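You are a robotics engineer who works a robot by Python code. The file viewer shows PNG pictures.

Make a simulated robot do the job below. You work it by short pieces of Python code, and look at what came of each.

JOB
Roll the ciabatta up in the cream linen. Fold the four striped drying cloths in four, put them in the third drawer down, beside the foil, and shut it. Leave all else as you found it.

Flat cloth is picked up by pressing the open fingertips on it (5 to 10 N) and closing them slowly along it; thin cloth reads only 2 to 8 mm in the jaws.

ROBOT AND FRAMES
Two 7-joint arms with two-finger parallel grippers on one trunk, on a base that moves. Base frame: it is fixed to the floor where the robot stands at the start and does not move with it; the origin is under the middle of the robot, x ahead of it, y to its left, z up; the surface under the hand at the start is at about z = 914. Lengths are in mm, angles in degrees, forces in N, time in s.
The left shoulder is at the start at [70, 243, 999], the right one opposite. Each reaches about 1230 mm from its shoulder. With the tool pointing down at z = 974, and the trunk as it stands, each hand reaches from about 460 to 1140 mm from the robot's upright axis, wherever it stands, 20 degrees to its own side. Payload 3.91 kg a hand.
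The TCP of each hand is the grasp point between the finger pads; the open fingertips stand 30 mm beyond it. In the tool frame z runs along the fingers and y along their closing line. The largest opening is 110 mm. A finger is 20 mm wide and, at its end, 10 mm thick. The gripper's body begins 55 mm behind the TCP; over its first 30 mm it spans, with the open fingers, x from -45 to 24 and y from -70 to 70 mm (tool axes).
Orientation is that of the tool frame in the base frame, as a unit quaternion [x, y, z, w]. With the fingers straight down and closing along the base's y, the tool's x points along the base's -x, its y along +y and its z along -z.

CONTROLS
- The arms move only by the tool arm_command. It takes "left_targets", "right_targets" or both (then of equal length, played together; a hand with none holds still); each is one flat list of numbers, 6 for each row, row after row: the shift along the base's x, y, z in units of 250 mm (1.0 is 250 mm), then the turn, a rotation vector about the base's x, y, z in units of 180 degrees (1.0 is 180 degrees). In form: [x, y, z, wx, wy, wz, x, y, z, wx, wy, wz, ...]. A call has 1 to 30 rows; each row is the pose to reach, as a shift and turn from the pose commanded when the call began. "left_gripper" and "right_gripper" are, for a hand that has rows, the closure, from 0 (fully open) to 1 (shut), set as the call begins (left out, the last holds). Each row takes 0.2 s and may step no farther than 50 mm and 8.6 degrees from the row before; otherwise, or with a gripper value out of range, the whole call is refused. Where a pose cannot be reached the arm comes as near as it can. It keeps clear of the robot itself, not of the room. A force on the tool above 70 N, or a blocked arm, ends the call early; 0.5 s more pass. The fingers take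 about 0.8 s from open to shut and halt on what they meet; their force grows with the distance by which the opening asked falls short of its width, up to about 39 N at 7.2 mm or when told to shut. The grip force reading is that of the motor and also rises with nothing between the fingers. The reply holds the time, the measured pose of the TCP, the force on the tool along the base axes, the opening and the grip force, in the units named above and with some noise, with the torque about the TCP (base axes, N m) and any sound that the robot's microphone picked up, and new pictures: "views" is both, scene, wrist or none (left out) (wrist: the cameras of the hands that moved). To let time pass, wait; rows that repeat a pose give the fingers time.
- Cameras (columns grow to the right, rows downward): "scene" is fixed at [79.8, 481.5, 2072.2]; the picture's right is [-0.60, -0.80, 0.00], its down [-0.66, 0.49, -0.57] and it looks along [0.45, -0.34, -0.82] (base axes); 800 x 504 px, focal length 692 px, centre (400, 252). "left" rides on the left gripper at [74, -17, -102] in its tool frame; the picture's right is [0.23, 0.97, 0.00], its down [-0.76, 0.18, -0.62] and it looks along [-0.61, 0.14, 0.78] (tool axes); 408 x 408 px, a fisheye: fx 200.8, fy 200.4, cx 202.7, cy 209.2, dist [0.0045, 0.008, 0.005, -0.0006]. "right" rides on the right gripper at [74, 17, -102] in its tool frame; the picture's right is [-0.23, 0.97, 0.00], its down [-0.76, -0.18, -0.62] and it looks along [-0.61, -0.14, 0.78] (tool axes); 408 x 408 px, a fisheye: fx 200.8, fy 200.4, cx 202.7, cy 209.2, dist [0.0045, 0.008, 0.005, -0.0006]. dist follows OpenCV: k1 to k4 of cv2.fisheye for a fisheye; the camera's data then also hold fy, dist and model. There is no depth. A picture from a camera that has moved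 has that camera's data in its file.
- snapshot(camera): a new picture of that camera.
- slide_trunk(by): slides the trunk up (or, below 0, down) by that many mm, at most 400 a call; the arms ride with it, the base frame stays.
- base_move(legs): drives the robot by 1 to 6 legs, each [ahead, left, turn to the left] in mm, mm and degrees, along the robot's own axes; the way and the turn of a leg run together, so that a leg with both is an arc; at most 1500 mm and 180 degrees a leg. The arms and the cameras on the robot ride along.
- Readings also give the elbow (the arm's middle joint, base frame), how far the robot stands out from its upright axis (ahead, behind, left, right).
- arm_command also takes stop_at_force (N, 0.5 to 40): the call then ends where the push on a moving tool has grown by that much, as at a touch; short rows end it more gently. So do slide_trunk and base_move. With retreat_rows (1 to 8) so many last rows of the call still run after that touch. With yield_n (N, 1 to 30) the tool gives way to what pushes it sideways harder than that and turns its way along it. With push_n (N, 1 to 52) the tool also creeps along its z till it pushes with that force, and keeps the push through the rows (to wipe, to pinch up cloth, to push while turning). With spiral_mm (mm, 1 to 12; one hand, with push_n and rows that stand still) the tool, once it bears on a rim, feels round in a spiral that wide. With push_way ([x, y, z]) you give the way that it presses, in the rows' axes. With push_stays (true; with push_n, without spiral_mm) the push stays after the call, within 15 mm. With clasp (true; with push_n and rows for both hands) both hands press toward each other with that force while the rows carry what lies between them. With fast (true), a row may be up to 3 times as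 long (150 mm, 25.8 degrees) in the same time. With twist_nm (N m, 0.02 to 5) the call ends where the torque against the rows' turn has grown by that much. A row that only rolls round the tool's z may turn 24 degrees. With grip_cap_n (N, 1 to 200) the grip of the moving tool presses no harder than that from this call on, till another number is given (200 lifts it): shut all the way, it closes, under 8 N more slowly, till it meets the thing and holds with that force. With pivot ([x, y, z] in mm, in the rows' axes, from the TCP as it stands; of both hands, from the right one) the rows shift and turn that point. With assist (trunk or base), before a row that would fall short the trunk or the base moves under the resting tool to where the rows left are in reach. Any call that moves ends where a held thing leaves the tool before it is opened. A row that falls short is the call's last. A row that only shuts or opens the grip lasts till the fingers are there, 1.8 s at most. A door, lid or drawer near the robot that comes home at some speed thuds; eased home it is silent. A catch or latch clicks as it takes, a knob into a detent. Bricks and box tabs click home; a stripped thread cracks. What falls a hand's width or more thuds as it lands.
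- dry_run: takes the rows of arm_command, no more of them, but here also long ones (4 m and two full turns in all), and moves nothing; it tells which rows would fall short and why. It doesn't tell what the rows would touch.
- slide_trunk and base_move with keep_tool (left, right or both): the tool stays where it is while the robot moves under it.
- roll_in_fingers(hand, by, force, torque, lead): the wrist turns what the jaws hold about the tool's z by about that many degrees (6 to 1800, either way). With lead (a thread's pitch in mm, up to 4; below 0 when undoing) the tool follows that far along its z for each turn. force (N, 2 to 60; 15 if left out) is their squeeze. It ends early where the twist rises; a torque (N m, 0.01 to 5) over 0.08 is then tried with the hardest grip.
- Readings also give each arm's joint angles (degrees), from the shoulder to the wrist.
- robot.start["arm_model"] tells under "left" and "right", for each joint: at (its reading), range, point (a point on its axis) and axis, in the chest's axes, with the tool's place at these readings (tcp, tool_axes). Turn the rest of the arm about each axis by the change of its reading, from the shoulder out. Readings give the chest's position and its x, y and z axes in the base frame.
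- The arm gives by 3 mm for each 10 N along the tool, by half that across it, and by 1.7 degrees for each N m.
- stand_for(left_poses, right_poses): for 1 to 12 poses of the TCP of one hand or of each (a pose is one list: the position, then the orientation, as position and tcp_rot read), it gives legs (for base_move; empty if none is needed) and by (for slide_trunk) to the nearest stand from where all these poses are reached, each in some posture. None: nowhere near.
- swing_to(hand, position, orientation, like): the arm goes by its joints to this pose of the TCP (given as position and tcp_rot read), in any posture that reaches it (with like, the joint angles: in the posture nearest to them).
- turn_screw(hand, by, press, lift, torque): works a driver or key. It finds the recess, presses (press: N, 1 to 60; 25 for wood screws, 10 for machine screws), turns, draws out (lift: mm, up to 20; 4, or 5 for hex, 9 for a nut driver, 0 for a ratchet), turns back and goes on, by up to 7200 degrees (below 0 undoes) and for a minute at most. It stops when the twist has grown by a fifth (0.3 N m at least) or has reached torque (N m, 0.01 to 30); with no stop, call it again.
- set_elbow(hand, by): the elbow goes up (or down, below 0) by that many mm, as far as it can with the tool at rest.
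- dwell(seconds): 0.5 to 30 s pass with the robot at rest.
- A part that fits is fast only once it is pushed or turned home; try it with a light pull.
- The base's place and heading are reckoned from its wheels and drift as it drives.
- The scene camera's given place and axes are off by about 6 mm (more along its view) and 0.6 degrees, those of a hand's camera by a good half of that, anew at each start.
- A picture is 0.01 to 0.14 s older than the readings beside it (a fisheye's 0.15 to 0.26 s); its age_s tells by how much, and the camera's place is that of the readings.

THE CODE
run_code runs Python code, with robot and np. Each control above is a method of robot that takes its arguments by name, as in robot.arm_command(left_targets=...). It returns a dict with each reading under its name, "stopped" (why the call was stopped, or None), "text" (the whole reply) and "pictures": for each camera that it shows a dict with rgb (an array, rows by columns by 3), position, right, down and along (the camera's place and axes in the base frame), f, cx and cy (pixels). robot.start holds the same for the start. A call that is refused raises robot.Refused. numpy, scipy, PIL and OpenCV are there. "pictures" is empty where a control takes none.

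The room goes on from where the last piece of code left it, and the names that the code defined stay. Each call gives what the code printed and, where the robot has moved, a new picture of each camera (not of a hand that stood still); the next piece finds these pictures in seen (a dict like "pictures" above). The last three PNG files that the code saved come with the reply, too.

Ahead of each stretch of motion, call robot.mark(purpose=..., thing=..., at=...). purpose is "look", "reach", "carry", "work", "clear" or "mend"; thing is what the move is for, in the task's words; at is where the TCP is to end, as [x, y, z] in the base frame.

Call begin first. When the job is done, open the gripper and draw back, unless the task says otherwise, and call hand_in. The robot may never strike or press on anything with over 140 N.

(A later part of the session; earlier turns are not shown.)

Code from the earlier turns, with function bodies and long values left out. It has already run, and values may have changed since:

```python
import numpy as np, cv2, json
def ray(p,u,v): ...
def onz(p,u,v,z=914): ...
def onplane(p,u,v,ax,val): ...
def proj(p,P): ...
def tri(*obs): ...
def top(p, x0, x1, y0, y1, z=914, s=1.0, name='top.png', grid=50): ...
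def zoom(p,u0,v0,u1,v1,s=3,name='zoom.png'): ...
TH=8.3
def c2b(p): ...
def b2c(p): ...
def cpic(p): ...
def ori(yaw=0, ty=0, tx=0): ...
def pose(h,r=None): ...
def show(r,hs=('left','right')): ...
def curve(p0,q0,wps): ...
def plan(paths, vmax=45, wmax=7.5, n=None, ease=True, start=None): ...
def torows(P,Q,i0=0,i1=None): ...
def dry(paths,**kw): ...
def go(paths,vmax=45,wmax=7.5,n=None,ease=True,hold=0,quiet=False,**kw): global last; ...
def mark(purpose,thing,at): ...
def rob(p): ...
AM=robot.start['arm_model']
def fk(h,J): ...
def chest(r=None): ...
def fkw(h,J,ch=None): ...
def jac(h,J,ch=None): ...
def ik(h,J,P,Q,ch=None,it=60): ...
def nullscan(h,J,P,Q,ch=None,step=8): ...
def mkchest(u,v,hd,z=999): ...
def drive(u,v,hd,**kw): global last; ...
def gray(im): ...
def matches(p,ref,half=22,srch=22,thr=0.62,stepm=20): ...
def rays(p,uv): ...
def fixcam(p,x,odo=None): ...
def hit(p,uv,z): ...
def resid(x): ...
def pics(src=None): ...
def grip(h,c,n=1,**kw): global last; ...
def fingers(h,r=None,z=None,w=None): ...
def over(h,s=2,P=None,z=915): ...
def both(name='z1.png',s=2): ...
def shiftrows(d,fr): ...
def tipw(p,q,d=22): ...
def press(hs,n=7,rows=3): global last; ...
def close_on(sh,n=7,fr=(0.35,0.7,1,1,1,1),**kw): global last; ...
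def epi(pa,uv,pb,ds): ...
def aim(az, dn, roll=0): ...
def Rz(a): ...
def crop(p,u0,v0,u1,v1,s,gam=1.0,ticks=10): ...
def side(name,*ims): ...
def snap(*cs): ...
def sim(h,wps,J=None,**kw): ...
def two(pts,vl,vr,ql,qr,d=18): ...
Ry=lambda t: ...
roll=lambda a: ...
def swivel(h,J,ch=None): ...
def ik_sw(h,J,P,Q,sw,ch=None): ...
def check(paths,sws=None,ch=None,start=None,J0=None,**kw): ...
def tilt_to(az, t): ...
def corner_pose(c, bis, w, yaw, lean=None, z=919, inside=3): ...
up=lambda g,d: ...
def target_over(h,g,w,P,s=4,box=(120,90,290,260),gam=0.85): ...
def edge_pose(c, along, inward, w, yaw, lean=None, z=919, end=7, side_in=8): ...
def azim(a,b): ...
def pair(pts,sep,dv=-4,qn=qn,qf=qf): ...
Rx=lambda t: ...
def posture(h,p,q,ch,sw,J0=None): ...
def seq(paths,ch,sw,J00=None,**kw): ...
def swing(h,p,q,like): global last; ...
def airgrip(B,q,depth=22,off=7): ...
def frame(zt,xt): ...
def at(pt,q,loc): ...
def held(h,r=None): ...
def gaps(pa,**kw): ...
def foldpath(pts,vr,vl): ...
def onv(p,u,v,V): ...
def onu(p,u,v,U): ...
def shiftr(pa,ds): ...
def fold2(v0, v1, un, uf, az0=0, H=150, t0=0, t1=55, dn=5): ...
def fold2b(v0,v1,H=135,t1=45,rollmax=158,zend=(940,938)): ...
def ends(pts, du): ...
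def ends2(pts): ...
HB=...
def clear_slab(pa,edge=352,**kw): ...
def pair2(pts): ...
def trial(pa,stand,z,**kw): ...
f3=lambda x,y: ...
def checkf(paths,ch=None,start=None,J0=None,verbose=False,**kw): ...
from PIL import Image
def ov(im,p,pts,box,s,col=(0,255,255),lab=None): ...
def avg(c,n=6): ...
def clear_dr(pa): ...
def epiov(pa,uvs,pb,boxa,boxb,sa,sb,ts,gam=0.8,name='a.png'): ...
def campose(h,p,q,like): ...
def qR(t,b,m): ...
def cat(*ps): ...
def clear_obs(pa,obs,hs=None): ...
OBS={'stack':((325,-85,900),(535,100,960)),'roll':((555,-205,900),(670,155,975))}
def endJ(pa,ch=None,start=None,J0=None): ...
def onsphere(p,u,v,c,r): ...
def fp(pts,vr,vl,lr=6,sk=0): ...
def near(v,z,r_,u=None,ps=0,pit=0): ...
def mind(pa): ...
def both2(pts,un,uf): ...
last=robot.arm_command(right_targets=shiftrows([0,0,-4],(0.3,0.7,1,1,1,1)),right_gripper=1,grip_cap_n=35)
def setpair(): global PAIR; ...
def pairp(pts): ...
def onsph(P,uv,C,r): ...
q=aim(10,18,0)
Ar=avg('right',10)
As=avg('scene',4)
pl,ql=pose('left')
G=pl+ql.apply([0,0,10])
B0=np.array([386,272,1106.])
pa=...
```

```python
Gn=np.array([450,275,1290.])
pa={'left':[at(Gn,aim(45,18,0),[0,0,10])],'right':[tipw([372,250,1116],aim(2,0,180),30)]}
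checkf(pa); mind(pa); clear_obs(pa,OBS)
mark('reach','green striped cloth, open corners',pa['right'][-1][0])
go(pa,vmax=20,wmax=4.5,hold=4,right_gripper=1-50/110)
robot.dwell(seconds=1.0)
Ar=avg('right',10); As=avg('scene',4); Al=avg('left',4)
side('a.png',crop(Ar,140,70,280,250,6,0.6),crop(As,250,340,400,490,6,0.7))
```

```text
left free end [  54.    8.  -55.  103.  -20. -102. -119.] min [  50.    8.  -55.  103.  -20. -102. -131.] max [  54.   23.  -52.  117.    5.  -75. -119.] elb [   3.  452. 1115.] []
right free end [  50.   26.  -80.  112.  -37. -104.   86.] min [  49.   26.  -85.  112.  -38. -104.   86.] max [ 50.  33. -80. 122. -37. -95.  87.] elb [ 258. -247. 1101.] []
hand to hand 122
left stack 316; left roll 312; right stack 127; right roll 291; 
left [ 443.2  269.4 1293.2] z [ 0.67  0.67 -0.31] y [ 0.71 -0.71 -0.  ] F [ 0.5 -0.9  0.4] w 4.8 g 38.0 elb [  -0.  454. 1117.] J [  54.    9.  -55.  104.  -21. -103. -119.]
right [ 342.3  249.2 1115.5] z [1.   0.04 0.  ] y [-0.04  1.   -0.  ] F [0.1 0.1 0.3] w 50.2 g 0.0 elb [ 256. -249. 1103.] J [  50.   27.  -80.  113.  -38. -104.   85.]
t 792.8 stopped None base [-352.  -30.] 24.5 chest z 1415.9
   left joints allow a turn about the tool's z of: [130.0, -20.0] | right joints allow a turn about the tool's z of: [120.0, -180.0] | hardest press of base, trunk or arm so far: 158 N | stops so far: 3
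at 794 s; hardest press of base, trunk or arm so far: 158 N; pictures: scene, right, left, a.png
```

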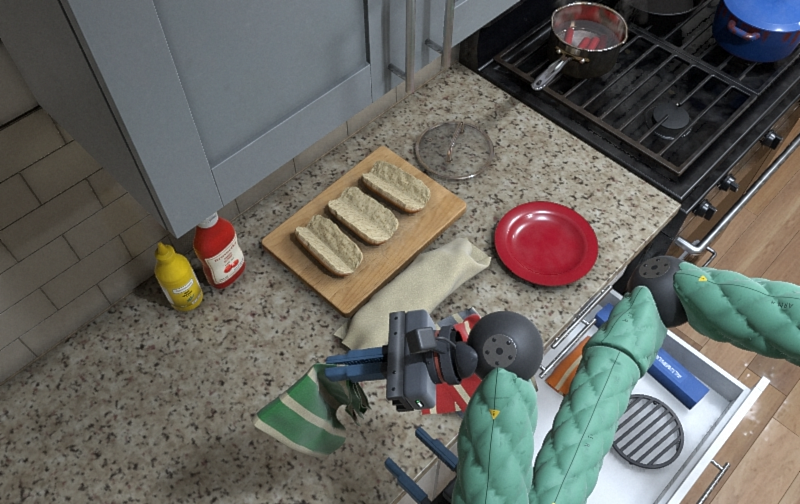

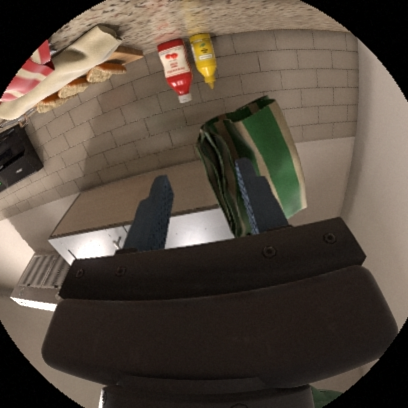

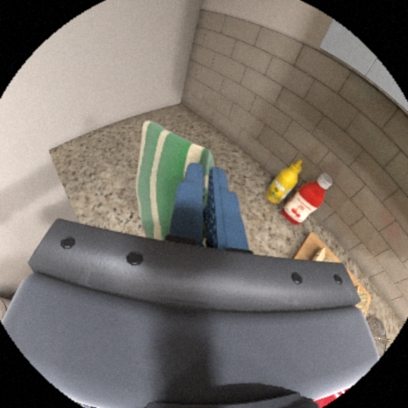

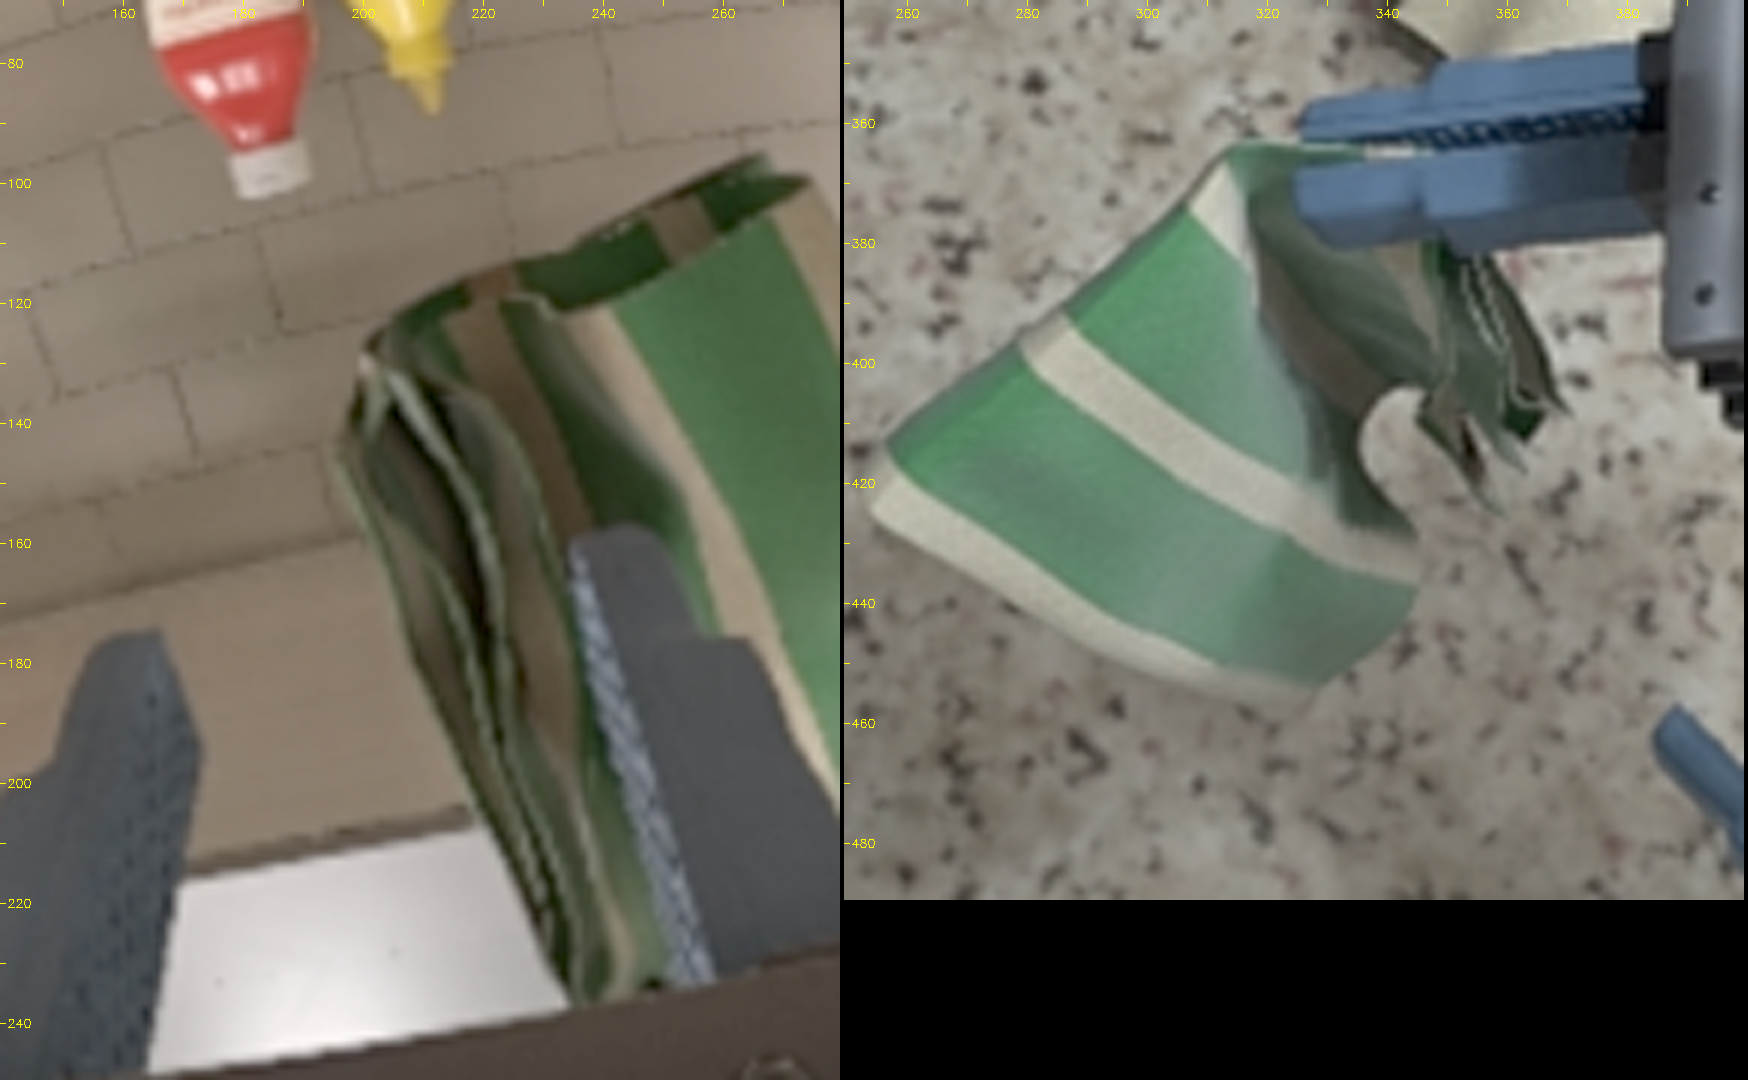

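```python
pr,qr=pose('right')
for y in(25,-25):
    T=pr+qr.apply([0,y*1.2,30]); print(np.round(T),np.round(proj(As,T),1))
pl,ql=pose('left'); print(np.round(proj(As,pl+ql.apply([0,0,30])),1))
epiov(Ar,[(215,134),(204,131),(201,143),(195,146)],As,(180,105,250,175),(335,385,430,470),11,10,list(range(180,241,10)),gam=0.6)
```

```text
[ 371.  280. 1116.] [383.7 466.2]
[ 373.  220. 1116.] [413.1 435.4]
[324.  376.2]
(215, 134) [(180, [409, 267, 1096]), (200, [428, 267, 1102]), (220, [447, 268, 1108]), (240, [466, 269, 1114])]
(204, 131) [(180, [410, 258, 1091]), (200, [430, 258, 1097]), (220, [449, 257, 1102]), (240, [468, 257, 1108])]
(201, 143) [(180, [407, 253, 1100]), (200, [426, 252, 1107]), (220, [445, 251, 1114]), (240, [464, 250, 1120])]
(195, 146) [(180, [407, 247, 1102]), (200, [425, 246, 1108]), (220, [444, 244, 1115]), (240, [463, 242, 1122])]
at 794 s; hardest press of base, trunk or arm so far: 158 N; pictures: a.png
```

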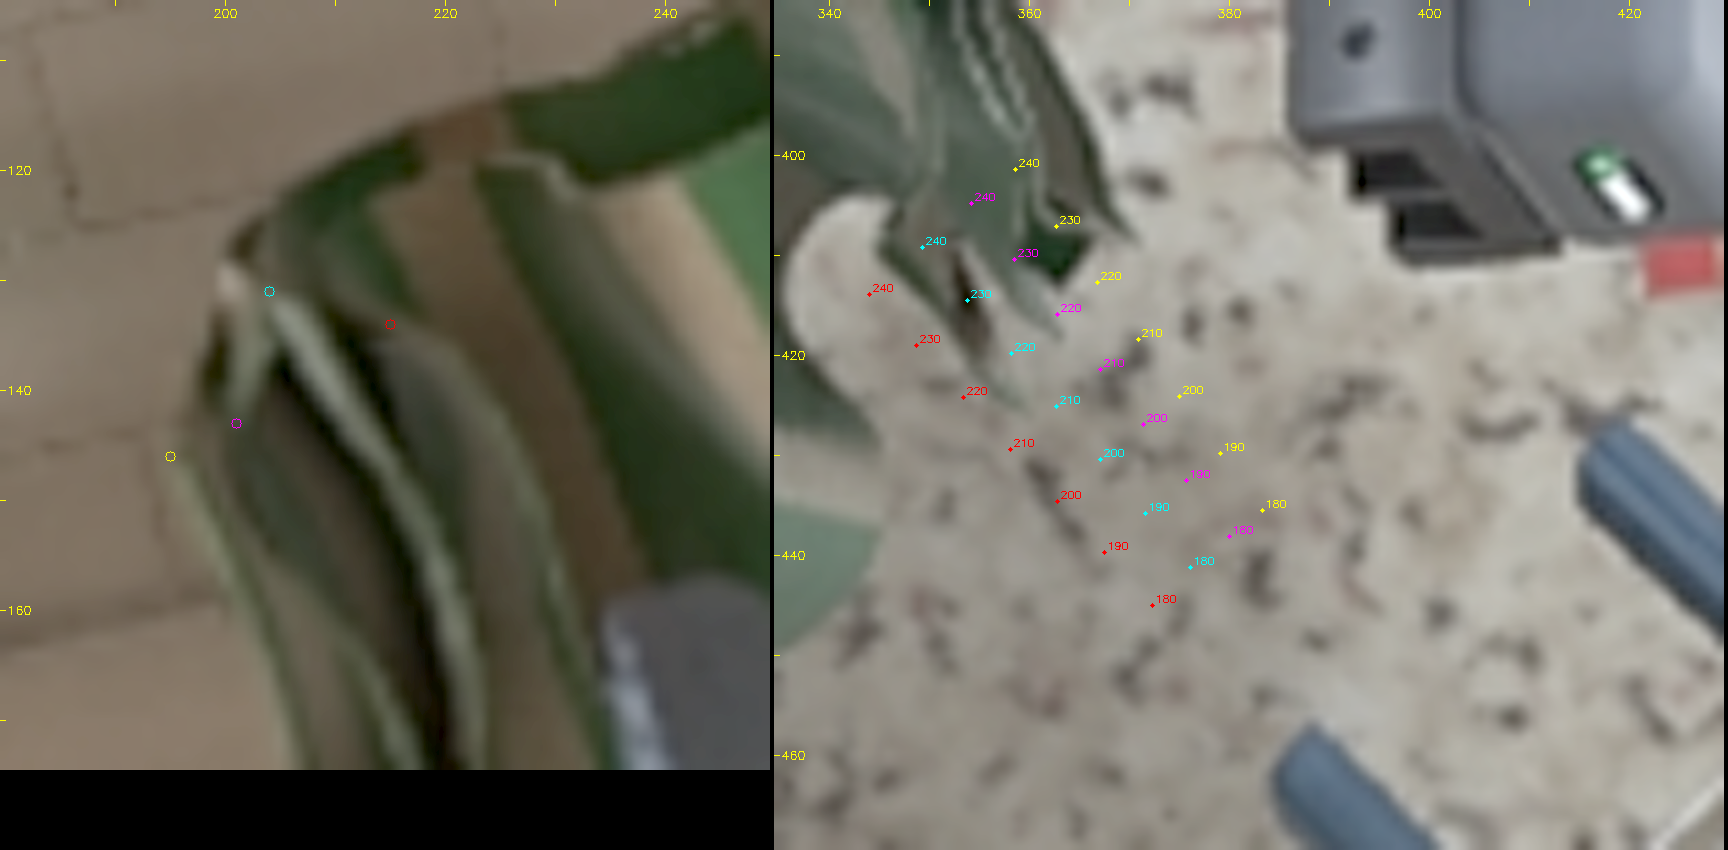

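```python
for nm,uvs in dict(low=[(215,134),(222,140),(227,150),(231,162),(235,178)],bulge=[(234,123),(240,133),(247,146),(253,158)],top=[(195,146),(200,158),(205,172)]).items():
    print(nm,[np.round(onu(Ar,*uv,441 if nm!='bulge' else 447)).tolist() for uv in uvs])
```

```text
low [[441.0, 268.0, 1106.0], [441.0, 274.0, 1114.0], [441.0, 277.0, 1127.0], [441.0, 279.0, 1142.0], [441.0, 280.0, 1164.0]]
bulge [[447.0, 290.0, 1100.0], [447.0, 295.0, 1112.0], [447.0, 300.0, 1129.0], [447.0, 305.0, 1145.0]]
top [[441.0, 244.0, 1114.0], [441.0, 246.0, 1129.0], [441.0, 247.0, 1147.0]]
at 794 s; hardest press of base, trunk or arm so far: 158 N; pictures: none, as the robot has not moved
```

```python
q=aim(2,0,180)
pa={'right':[tipw([425,259,1123],q,30),tipw([466,260.5,1123],q,30)]}
mark('reach','green striped cloth, open corners',pa['right'][-1][0])
go(pa,vmax=16,hold=2,right_gripper=1-46/110)
Ar=avg('right',6); As=avg('scene',3)
side('a.png',crop(Ar,140,90,290,260,6,0.6),crop(As,310,365,410,460,8,0.7))
```

```text
right [ 435.4  259.4 1123.2] z [1.   0.04 0.  ] y [-0.04  1.    0.  ] F [-0.  -0.3  0.1] w 46.1 g 0.1 elb [ 272. -250. 1127.] J [ 53.  28. -78. 105. -33. -96.  88.]
t 796.0 stopped None base [-352.  -30.] 24.5 chest z 1415.6
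   right joints allow a turn about the tool's z of: [120.0, -200.0] | hardest press of base, trunk or arm so far: 158 N | stops so far: 3
at 796 s; hardest press of base, trunk or arm so far: 158 N; pictures: scene, right, a.png
```

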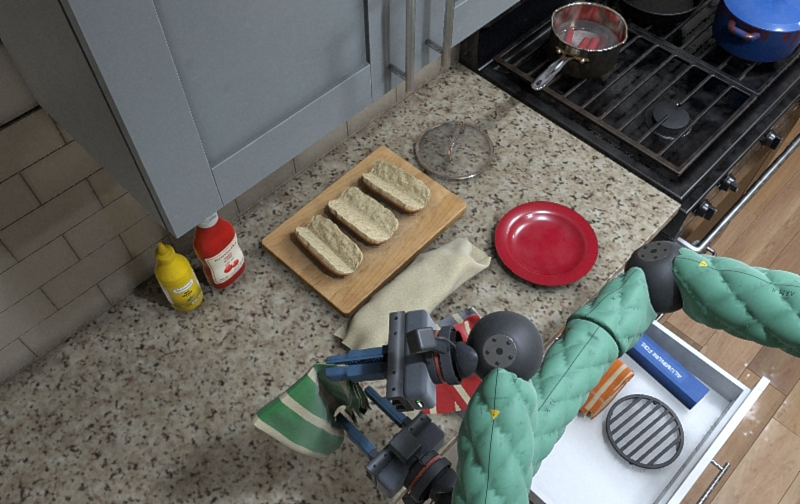

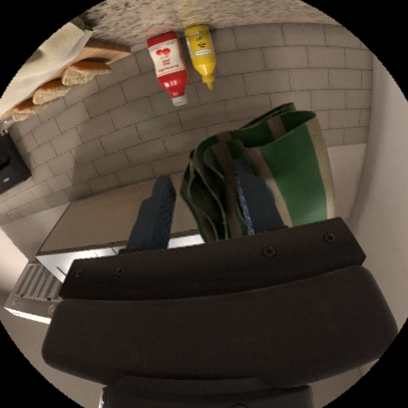

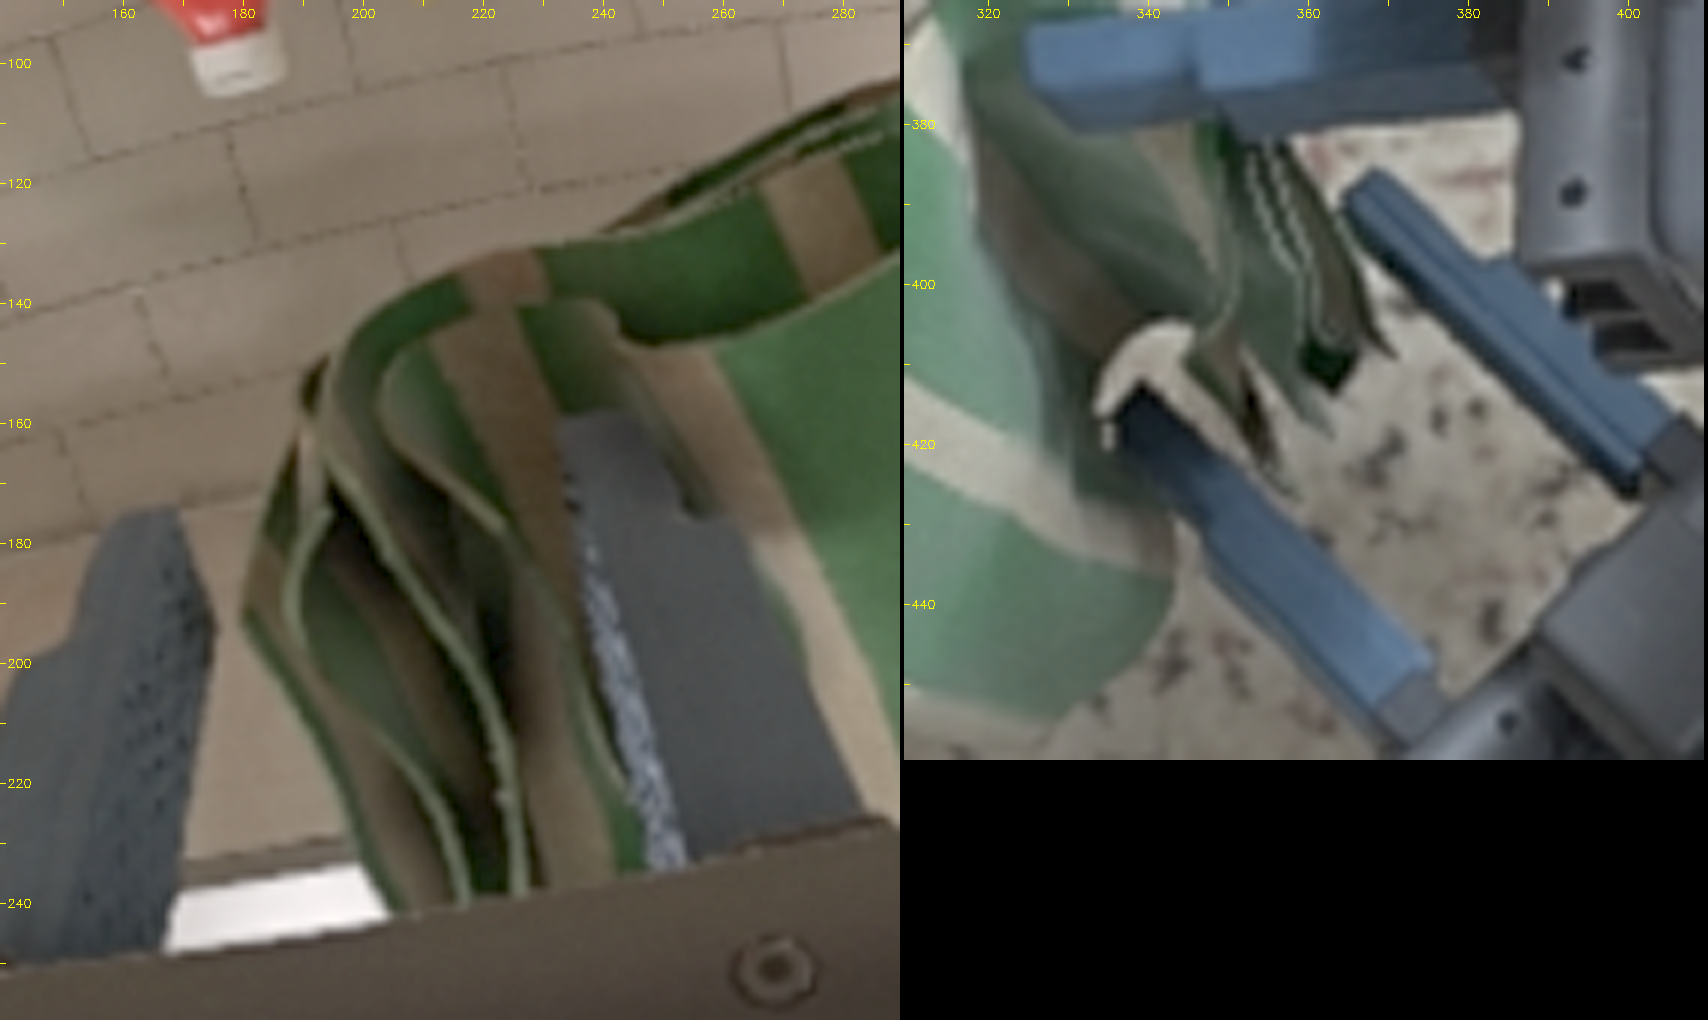

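```python
pr,qr=pose('right')
mark('reach','green striped cloth, open corners',pr+[4,0,0])
go({'right':[(pr+[4,0,-1],qr)]},n=1,hold=5,right_gripper=1,grip_cap_n=200)
Ar=avg('right',6); As=avg('scene',3)
side('a.png',crop(Ar,140,90,290,260,6,0.6),crop(As,310,365,410,460,8,0.7))
```

```text
right [ 439.9  259.1 1122.2] z [ 1.    0.04 -0.  ] y [-0.04  1.    0.  ] F [ 0.3 -0.1  0.5] w 4.2 g 38.3 elb [ 272. -251. 1127.] J [ 53.  28. -77. 105. -33. -95.  88.]
t 797.3 stopped None base [-352.  -30.] 24.5 chest z 1415.6
   right joints allow a turn about the tool's z of: [120.0, -200.0] | hardest press of base, trunk or arm so far: 158 N | stops so far: 3
at 797 s; hardest press of base, trunk or arm so far: 158 N; pictures: scene, right, a.png
```

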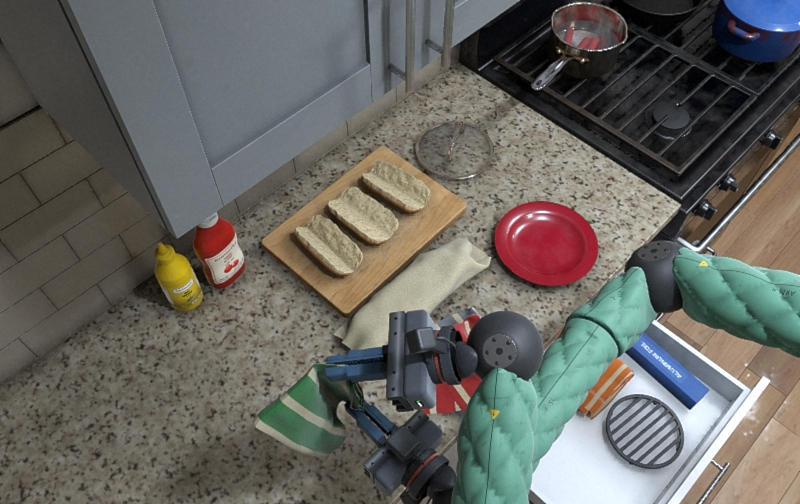

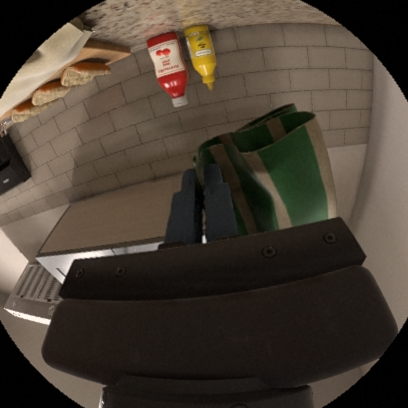

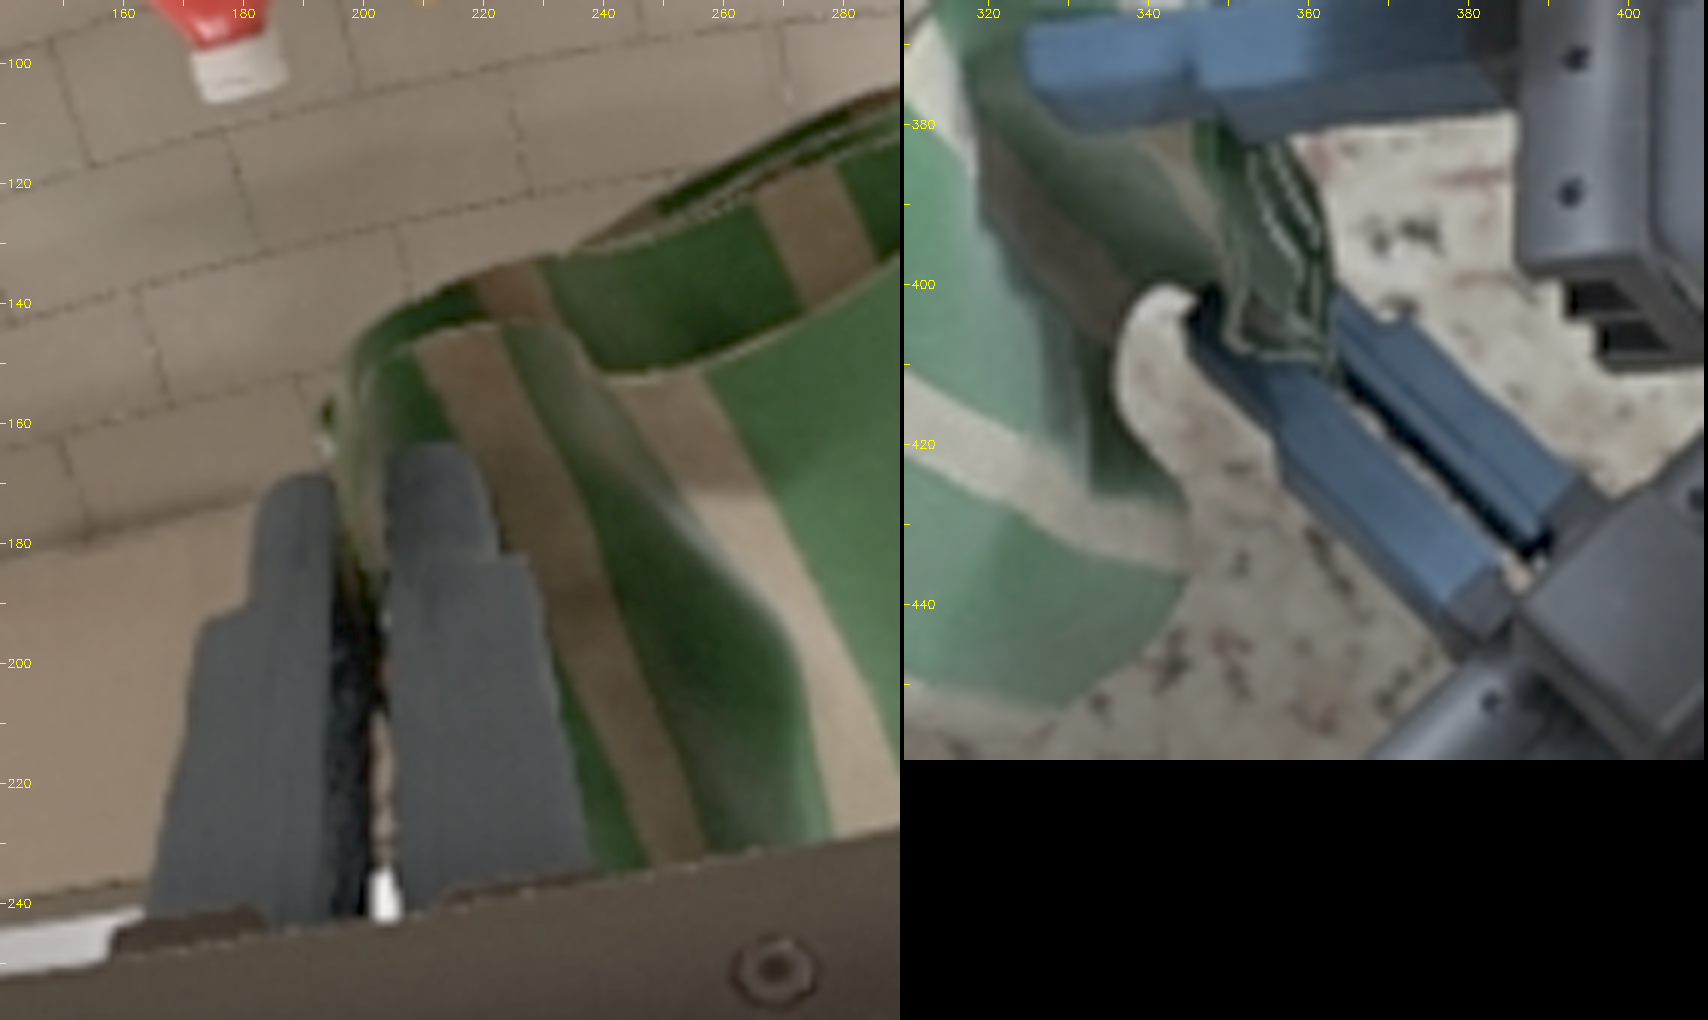

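```python
IN={'left':[-10,0,15],'right':[-10,0,20]}
def ingap(pa,**kw):
    out=plan(pa,**kw); return np.round([np.linalg.norm(a+qa.apply(IN['left'])-b-qb.apply(IN['right'])) for a,qa,b,qb in zip(*out['left'],*out['right'])])
PK=dict(gap=149,tl=-18,tr=3)
def pk(pts):
    # (u,v,z of the middle between the fingertips, pitch, yaw, roll)
    out={'left':[],'right':[]}
    for u,v,z,pit,*r in pts:
        yw=r[0] if r else 0; ro=r[1] if len(r)>1 else 0; g=(r[2] if len(r)>2 else PK['gap'])/2
        T=Rz(yw)*Ry(pit)*Rx(ro); C=np.array([u,v,z],float)
        out['left'].append(at(C+T.apply([-10,g,0]),T*aim(PK['tl'],0,-90),IN['left']))
        out['right'].append(at(C+T.apply([-10,-g,0]),T*aim(PK['tr'],0,90),IN['right']))
    return out
pa=pk([(440,255,1215,5,20,62,146),(405,225,1225,10,16,30,147),(370,190,1230,15,14,0,149)])
checkf(pa); mind(pa); print(ingap(pa))
for bs in ((-360,-110,0),(-360,-200,0),(-360,-300,0)):
    ch=mkchest(*bs,1415)
    # state after a rigid drive
    J0=endJ(pa); T=Rz(bs[2]-24.5); b0=np.array([-352,-30,0.]); b1=np.array([bs[0],bs[1],0.])
    st={h:(b1+T.apply(pa[h][-1][0]-b0),T*pa[h][-1][1]) for h in pa}
    print(bs,np.round(st['left'][0]),np.round(st['right'][0]))
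    pb=pk([(270,-330,1100,20,-4),(265,-352,850,15,0),(315,-352,665,8,0),(345,-352,628,5,0),(315,-352,580,20,0),(262,-352,530,34,0)])
    checkf(pb,ch=ch,start=st,J0=J0)
```

```text
left free end [ 19.   3. -22. 125.  12. -65. -83.] min [  19.    3.  -55.  103.  -20. -102. -119.] max [ 54.  14. -22. 125.  12. -65. -83.] elb [-196.  319.  917.] []
right free end [ 81.  52. -98. 135.   0. -90.   8.] min [ 53.  27. -98. 104. -33. -95.   8.] max [ 81.  52. -77. 135.   0. -80.  88.] elb [ 314. -434. 1353.] []
hand to hand 98
[148. 148. 147. 146. 146. 146. 146. 145. 145. 146. 148. 149. 148. 149. 149.]
(-360, -110, 0) [ 384. -118. 1235.] [ 345. -288. 1238.]
left free end [ -5. -15. -18.  62. -42.  -7. -52.] min [-14. -26. -36.  58. -48. -66. -84.] max [ 19.   3.   5. 127.  12.  27. -52.] elb [-294.  -14.  894.] ['J2', 'sing']
right free end [  41.   41. -117.   78.  -42.  -51.   51.] min [  41.   39. -117.   73.  -61.  -89.    8.] max [ 81.  72. -98. 141.   1. -51.  59.] elb [ -17. -681. 1084.] ['J4']
(-360, -200, 0) [ 384. -208. 1235.] [ 345. -378. 1238.]
left free end [ -6.  -6. -21.  69. -21.  -9. -64.] min [-14. -13. -29.  65. -28. -65. -84.] max [ 19.   3.  -9. 132.  12.  18. -64.] elb [-308.  -23.  878.] ['sing']
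right free end [  42.   35. -117.   79.  -36.  -56.   46.] min [  42.   33. -117.   74.  -55.  -89.    8.] max [ 81.  59. -98. 141.   1. -56.  53.] elb [   7. -724. 1063.] ['J4']
(-360, -300, 0) [ 384. -308. 1235.] [ 345. -478. 1238.]
left free end [ -7.   3. -22.  74.  -2.  -9. -76.] min [-16.  -1. -22.  70.  -7. -65. -84.] max [ 19.   8. -16. 135.  12.  17. -76.] elb [-317.  -40.  875.] ['sing']
right free end [  43.   27. -119.   78.  -30.  -61.   42.] min [  43.   25. -119.   74.  -49.  -96.    8.] max [ 81.  51. -98. 139.   1. -61.  50.] elb [  34. -759. 1042.] []
at 797 s; hardest press of base, trunk or arm so far: 158 N; pictures: none, as the robot has not moved
```

```python
pa=pk([(452,262,1205,5,20,62,146),(435,245,1200,10,16,30,147),(415,225,1190,15,12,0,149)])
checkf(pa); mind(pa); print(ingap(pa))
mark('carry','green striped cloth',pa['right'][-1][0])
go(pa,vmax=25,wmax=6,hold=3)
Ar=avg('right',4); As=avg('scene',3); Al=avg('left',4)
side('a.png',crop(Ar,100,40,320,280,3,0.6,20),crop(Al,100,40,320,280,3,0.6,20),crop(As,290,330,480,490,4,0.7))
```

```text
left free end [ 21.   6. -21. 117.  19. -58. -87.] min [  21.    6.  -55.  103.  -20. -102. -119.] max [ 54.  14. -21. 117.  19. -58. -87.] elb [-193.  352.  925.] []
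right free end [ 79.  47. -99. 126.  -1. -88.  10.] min [ 53.  27. -99. 104. -33. -95.  10.] max [ 79.  47. -77. 126.  -1. -78.  88.] elb [ 327. -395. 1337.] []
hand to hand 98
[148. 148. 148. 147. 146. 146. 147. 146. 147. 147. 147. 147. 147. 148. 149.]
left [ 375.9  308.  1195.6] z [ 0.96 -0.11 -0.25] y [0.25 0.06 0.97] F [ 2.  -1.3  1.6] w 4.2 g 36.0 elb [-198.  345.  924.] J [ 21.   5. -20. 118.  19. -58. -87.]
right [ 405.2  135.9 1197.6] z [ 0.93  0.26 -0.26] y [-0.26 -0.05 -0.97] F [ 0.2  0.5 -0.1] w 4.2 g 39.0 elb [ 321. -397. 1341.] J [ 80.  47. -99. 127.  -1. -89.  10.]
t 801.4 stopped None base [-352.  -30.] 24.5 chest z 1415.7
   left joints allow a turn about the tool's z of: [230.0, -30.0] | right joints allow a turn about the tool's z of: [250.0, -220.0] | hardest press of base, trunk or arm so far: 158 N | stops so far: 3
at 802 s; hardest press of base, trunk or arm so far: 158 N; pictures: scene, right, left
```

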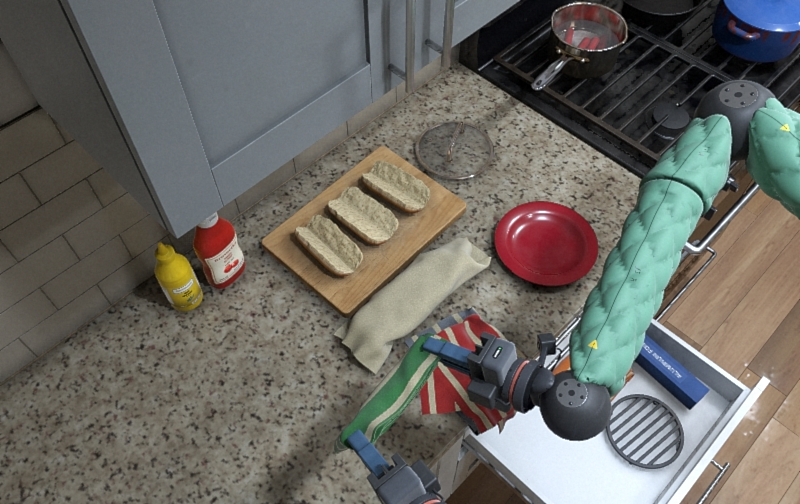

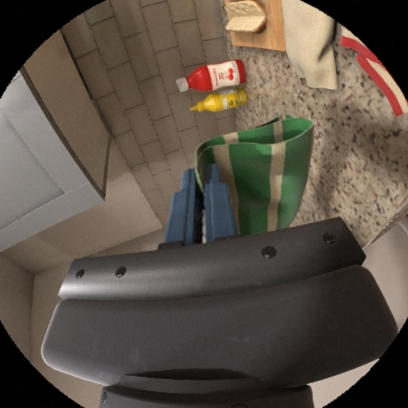

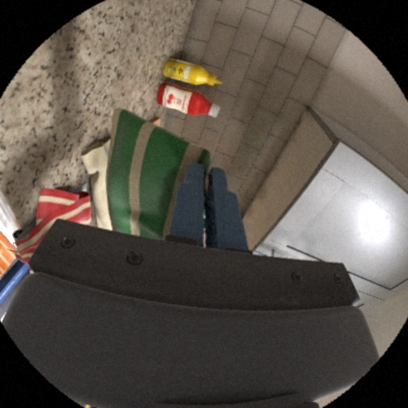

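```python
side('a.png',crop(Ar,170,90,330,260,4,0.6,20),crop(Al,80,80,240,260,4,0.6,20),crop(As,320,320,460,470,4,0.7))
C=np.array([415,225,1190.])
for nm,P,uv in (('R low',Ar,(312,120)),('L low',Al,(118,109))):
    print(nm,[np.round(Rz(-12).apply(np.array(ray(P,*uv)[0])+t*ray(P,*uv)[1]-C)).tolist() for t in (170,190,210,230,250)])
```

```text
R low [[-12.0, -110.0, -95.0], [2.0, -104.0, -108.0], [15.0, -97.0, -121.0], [29.0, -91.0, -134.0], [43.0, -85.0, -147.0]]
L low [[22.0, 102.0, -82.0], [36.0, 92.0, -93.0], [50.0, 82.0, -104.0], [63.0, 72.0, -115.0], [77.0, 62.0, -126.0]]
at 802 s; hardest press of base, trunk or arm so far: 158 N; pictures: a.png
```

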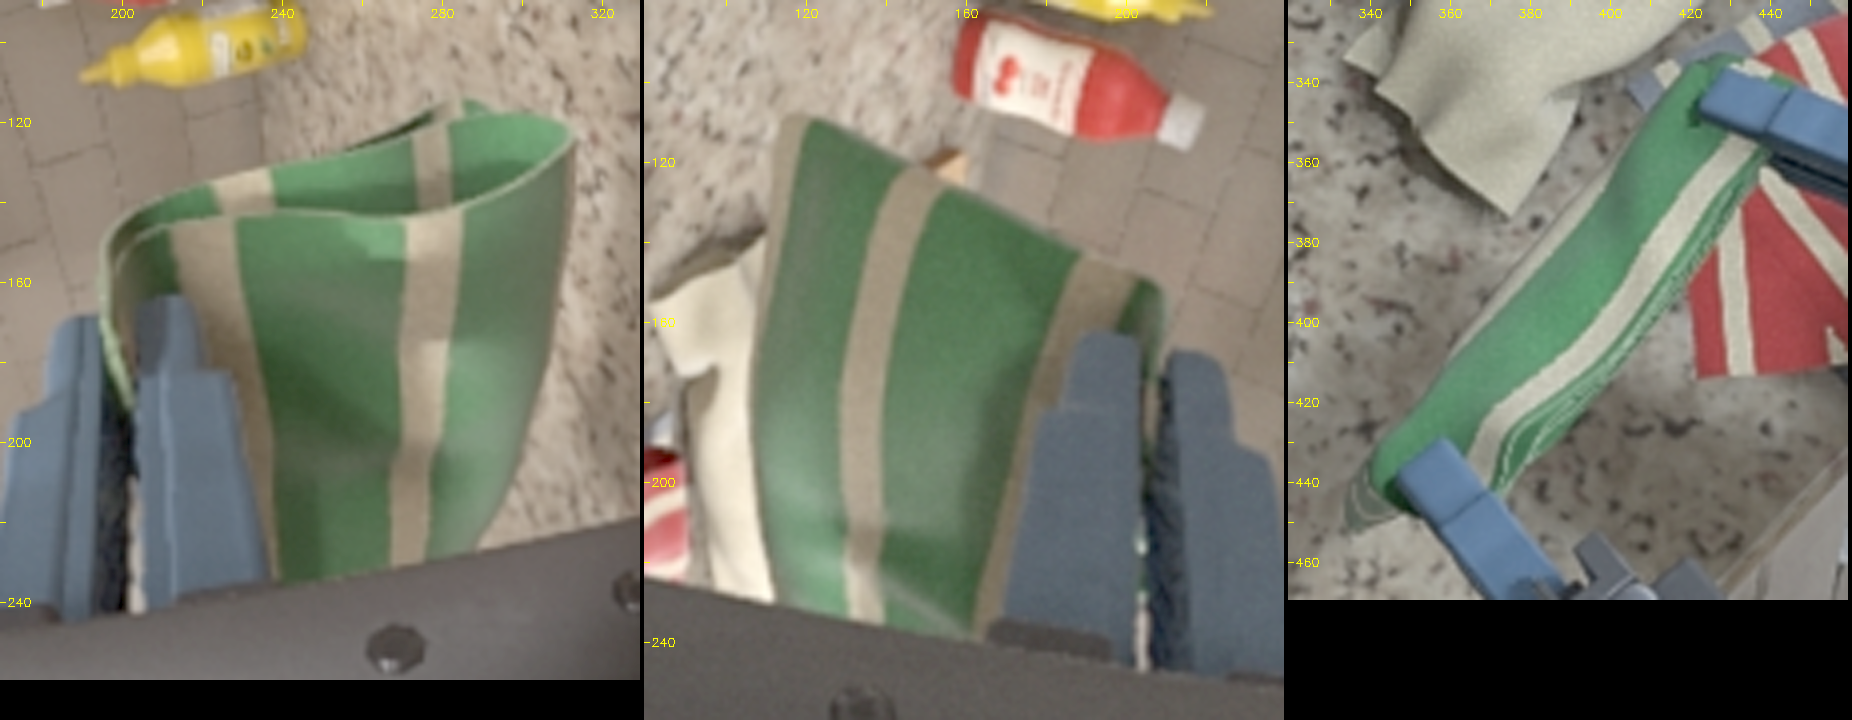

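```python
def clear_dr2(pa,**kw):
    for h,(Ps,Qs) in plan(pa,**kw).items():
        m=[1e9]*6
        for p,q in zip(Ps,Qs):
            X=p+q.apply(HB); F=p+q.apply([[x,y,z] for x in(-10,10) for y in(-13,13) for z in(30,0,-30)]); A=np.vstack([X,F]); w=p-q.apply([0,0,192])
            m[0]=min(m[0],min(np.linalg.norm(A[:,[0,2]]-[380,z],axis=1).min() for z in(660,812))-7)
            m[1]=min(m[1],np.maximum(408-A[:,0],598-A[:,2]).min())
            m[2]=min(m[2],np.maximum(X[:,2]-497,np.linalg.norm(X[:,:2]-[148,-345],axis=1)-92).min(),w[2]-62-497)
            m[3]=min(m[3],np.maximum(A[:,2]-535,A[:,1]+470).min())
            m[4]=min(m[4],np.maximum(358-A[:,0],np.maximum(A[:,2]-914,886-A[:,2])).min())
            m[5]=min(m[5],np.hypot(max(0,w[0]-10),max(0,w[2]-597))-62)
        print(h,'clear: handles, upper front, trivet, foil, slab, drawer front',np.round(m))
def afterdrive(bs):
    x,y,h=last['robot x, y, heading']; b0=b2c([x,y,0]); T=Rz(bs[2]-(h-TH)); b1=np.array([bs[0],bs[1],0.])
    return {k:(b1+T.apply(pose(k)[0]-b0),T*pose(k)[1]) for k in('left','right')}
for bs in ((-400,-200,0),(-400,-300,0),(-420,-270,0),(-420,-270,-8),(-420,-330,5)):
    ch=mkchest(*bs,1415); st=afterdrive(bs)
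    print(bs,np.round(st['left'][0]),np.round(st['right'][0]))
    pb=pk([(310,-352,1080,20,-4),(290,-354,880,18,0),(305,-354,720,10,0),(364,-354,642,6,0),(360,-354,618,8,0),(315,-354,592,18,0),(275,-354,555,28),(258,-354,530,34,0)])
    checkf(pb,ch=ch,start=st)
clear_dr2(pb,start=st)
```

```text
(-400, -200, 0) [ 403. -194. 1196.] [ 358. -363. 1198.]
left free end [ -2.  -7. -20.  65. -16.  -8. -69.] min [ -8. -12. -27.  58. -22. -59. -87.] max [ 21.   5.  -9. 121.  19.  16. -69.] elb [-314.  -31.  880.] ['sing']
right free end [  42.   34. -115.   76.  -35.  -52.   45.] min [  42.   31. -115.   69.  -54.  -87.   10.] max [ 79.  59. -99. 131.  -1. -52.  55.] elb [ -27. -717. 1062.] []
(-400, -300, 0) [ 403. -294. 1196.] [ 358. -463. 1198.]
left free end [ -3.   3. -22.  70.   2.  -9. -78.] min [ -9.  -1. -22.  64.  -3. -58. -87.] max [ 21.   5. -17. 125.  19.  15. -78.] elb [-323.  -46.  874.] ['sing']
right free end [  43.   27. -116.   75.  -29.  -57.   41.] min [  43.   24. -116.   68.  -49.  -87.   10.] max [ 79.  47. -99. 129.  -1. -57.  50.] elb [  -3. -754. 1042.] []
(-420, -270, 0) [ 383. -264. 1196.] [ 338. -433. 1198.]
left free end [ -1.  -0. -22.  67.  -2.  -9. -76.] min [ -6.  -4. -22.  59.  -8. -58. -87.] max [ 21.   5. -16. 121.  19.  15. -76.] elb [-321.  -42.  875.] ['sing']
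right free end [  43.   28. -115.   73.  -31.  -54.   42.] min [  43.   25. -115.   66.  -50.  -87.   10.] max [ 79.  50. -99. 128.  -1. -54.  52.] elb [ -26. -739. 1048.] []
(-420, -270, -8) [ 376. -376. 1196.] [ 308. -537. 1198.]
left free end [ -4.   1. -14.  71.  -4.  -9. -74.] min [-10.  -3. -20.  64. -10. -59. -87.] max [ 21.   7.  -7. 125.  19.  14. -74.] elb [-321.  -40.  874.] ['sing']
right free end [  43.   22. -115.   70.  -31.  -49.   38.] min [  43.   18. -115.   61.  -53.  -87.   10.] max [ 79.  47. -99. 125.  -1. -49.  51.] elb [ -68. -737. 1036.] []
(-420, -330, 5) [ 380. -254. 1196.] [ 350. -426. 1198.]
left free end [  1.   4. -28.  67.   9.  -8. -83.] min [ -4.   2. -28.  59.   5. -58. -88.] max [ 21.   5. -20. 121.  19.  15. -83.] elb [-324.  -54.  877.] ['sing']
right free end [  43.   27. -115.   74.  -27.  -59.   42.] min [  43.   25. -115.   67.  -45.  -88.   10.] max [ 79.  48. -99. 129.  -1. -59.  51.] elb [  13. -755. 1044.] []
left clear: handles, upper front, trivet, foil, slab, drawer front [  0.  -5.  18. 179.  51.  30.]
right clear: handles, upper front, trivet, foil, slab, drawer front [ 9. 25. 22.  2. 62. 24.]
at 802 s; hardest press of base, trunk or arm so far: 158 N; pictures: none, as the robot has not moved
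```

```python
st=afterdrive((-410,-290,0))
mark('carry','green striped cloth',st['right'][0])
drive(-410,-290,0)
As=avg('scene',3)
```

```text
left [ 393.  -298.3 1196. ] z [ 0.82 -0.51 -0.25] y [ 0.26 -0.06  0.96] F [ 1.8 -2.1  1.4] w 4.2 g 36.1 elb [-110.  -18.  924.] J [ 21.   5. -20. 118.  19. -58. -87.]
right [ 345.9 -466.2 1197.7] z [ 0.95 -0.16 -0.26] y [-0.25  0.06 -0.97] F [-0.1  0.5 -0.1] w 4.2 g 39.5 elb [  44. -911. 1341.] J [ 80.  47. -99. 127.  -1. -89.  10.]
t 804.3 stopped None base [-405. -287.] -0.8 chest z 1415.7
   hardest press of base, trunk or arm so far: 158 N | stops so far: 3
at 805 s; hardest press of base, trunk or arm so far: 158 N; pictures: scene, right, left
```

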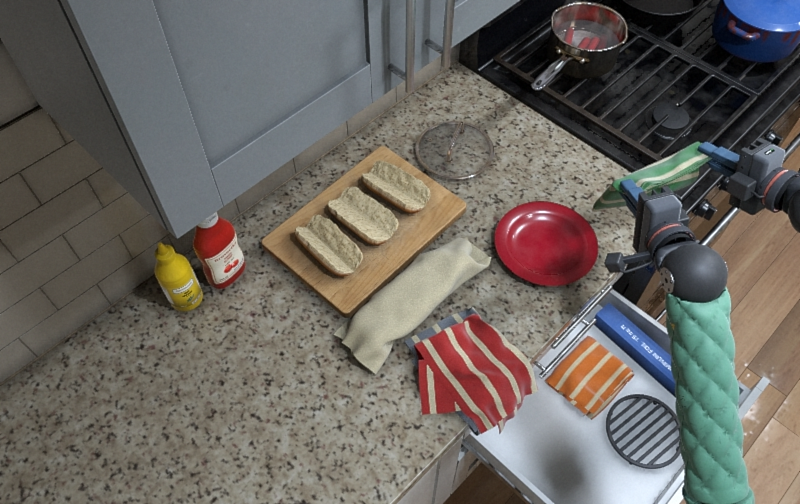

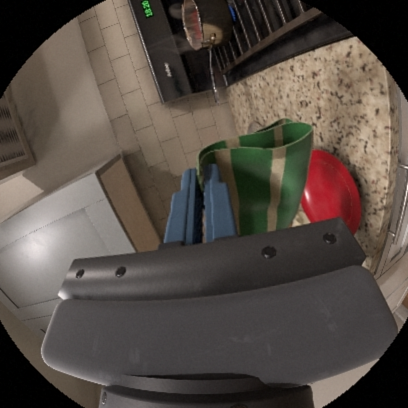

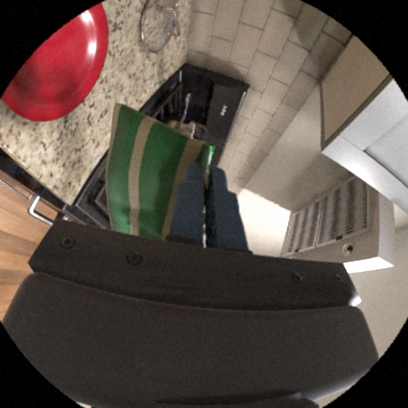

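```python
box=(570,110,800,280); im=crop(As,*box,6,0.8)
for h in('left','right'):
    p,q=pose(h); ov(im,As,[p+q.apply([x,y,z]) for x in(-10,10) for y in(-12,12) for z in(30,)],box,6,col=(255,255,0))
Image.fromarray(im).save('a.png')
print('oven handle end',[onz(As,682,243,z) for z in (760,800,840)])
def dry(pa,**kw):
    out=plan(pa,**kw); N=len(next(iter(out.values()))[0])-1; idx=np.unique(np.linspace(0,N,min(N,29)+1).round().astype(int))
    args={h+'_targets':torows(P[idx],Q[idx],0,len(idx)-1) for h,(P,Q) in out.items()}
    print(robot.dry_run(**args)['text'][:600])
pb=pk([(305,-354,1090,20,-4),(285,-351,880,18,0),(298,-351,735,10,0),(358,-351,640,6,0),(315,-351,592,18,0),(258,-351,530,34,0)])
checkf(pb); dry(pb)
```

```text
oven handle end [array([ 341.7, -642.5,  760. ]), array([ 335.8, -608.7,  800. ]), array([ 329.9, -574.8,  840. ])]
left free end [ -3.   3. -22.  70.   1.  -9. -77.] min [ -9.  -1. -22.  66.  -4. -59. -87.] max [ 21.   5. -16. 125.  19.  14. -77.] elb [-322.  -42.  875.] ['sing']
right free end [  43.   26. -116.   74.  -29.  -56.   41.] min [  43.   25. -116.   70.  -49.  -88.   10.] max [ 80.  47. -99. 130.  -1. -56.  49.] elb [  -8. -751. 1041.] []
every row is in reach
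at 805 s; hardest press of base, trunk or arm so far: 158 N; pictures: scene, a.png
```

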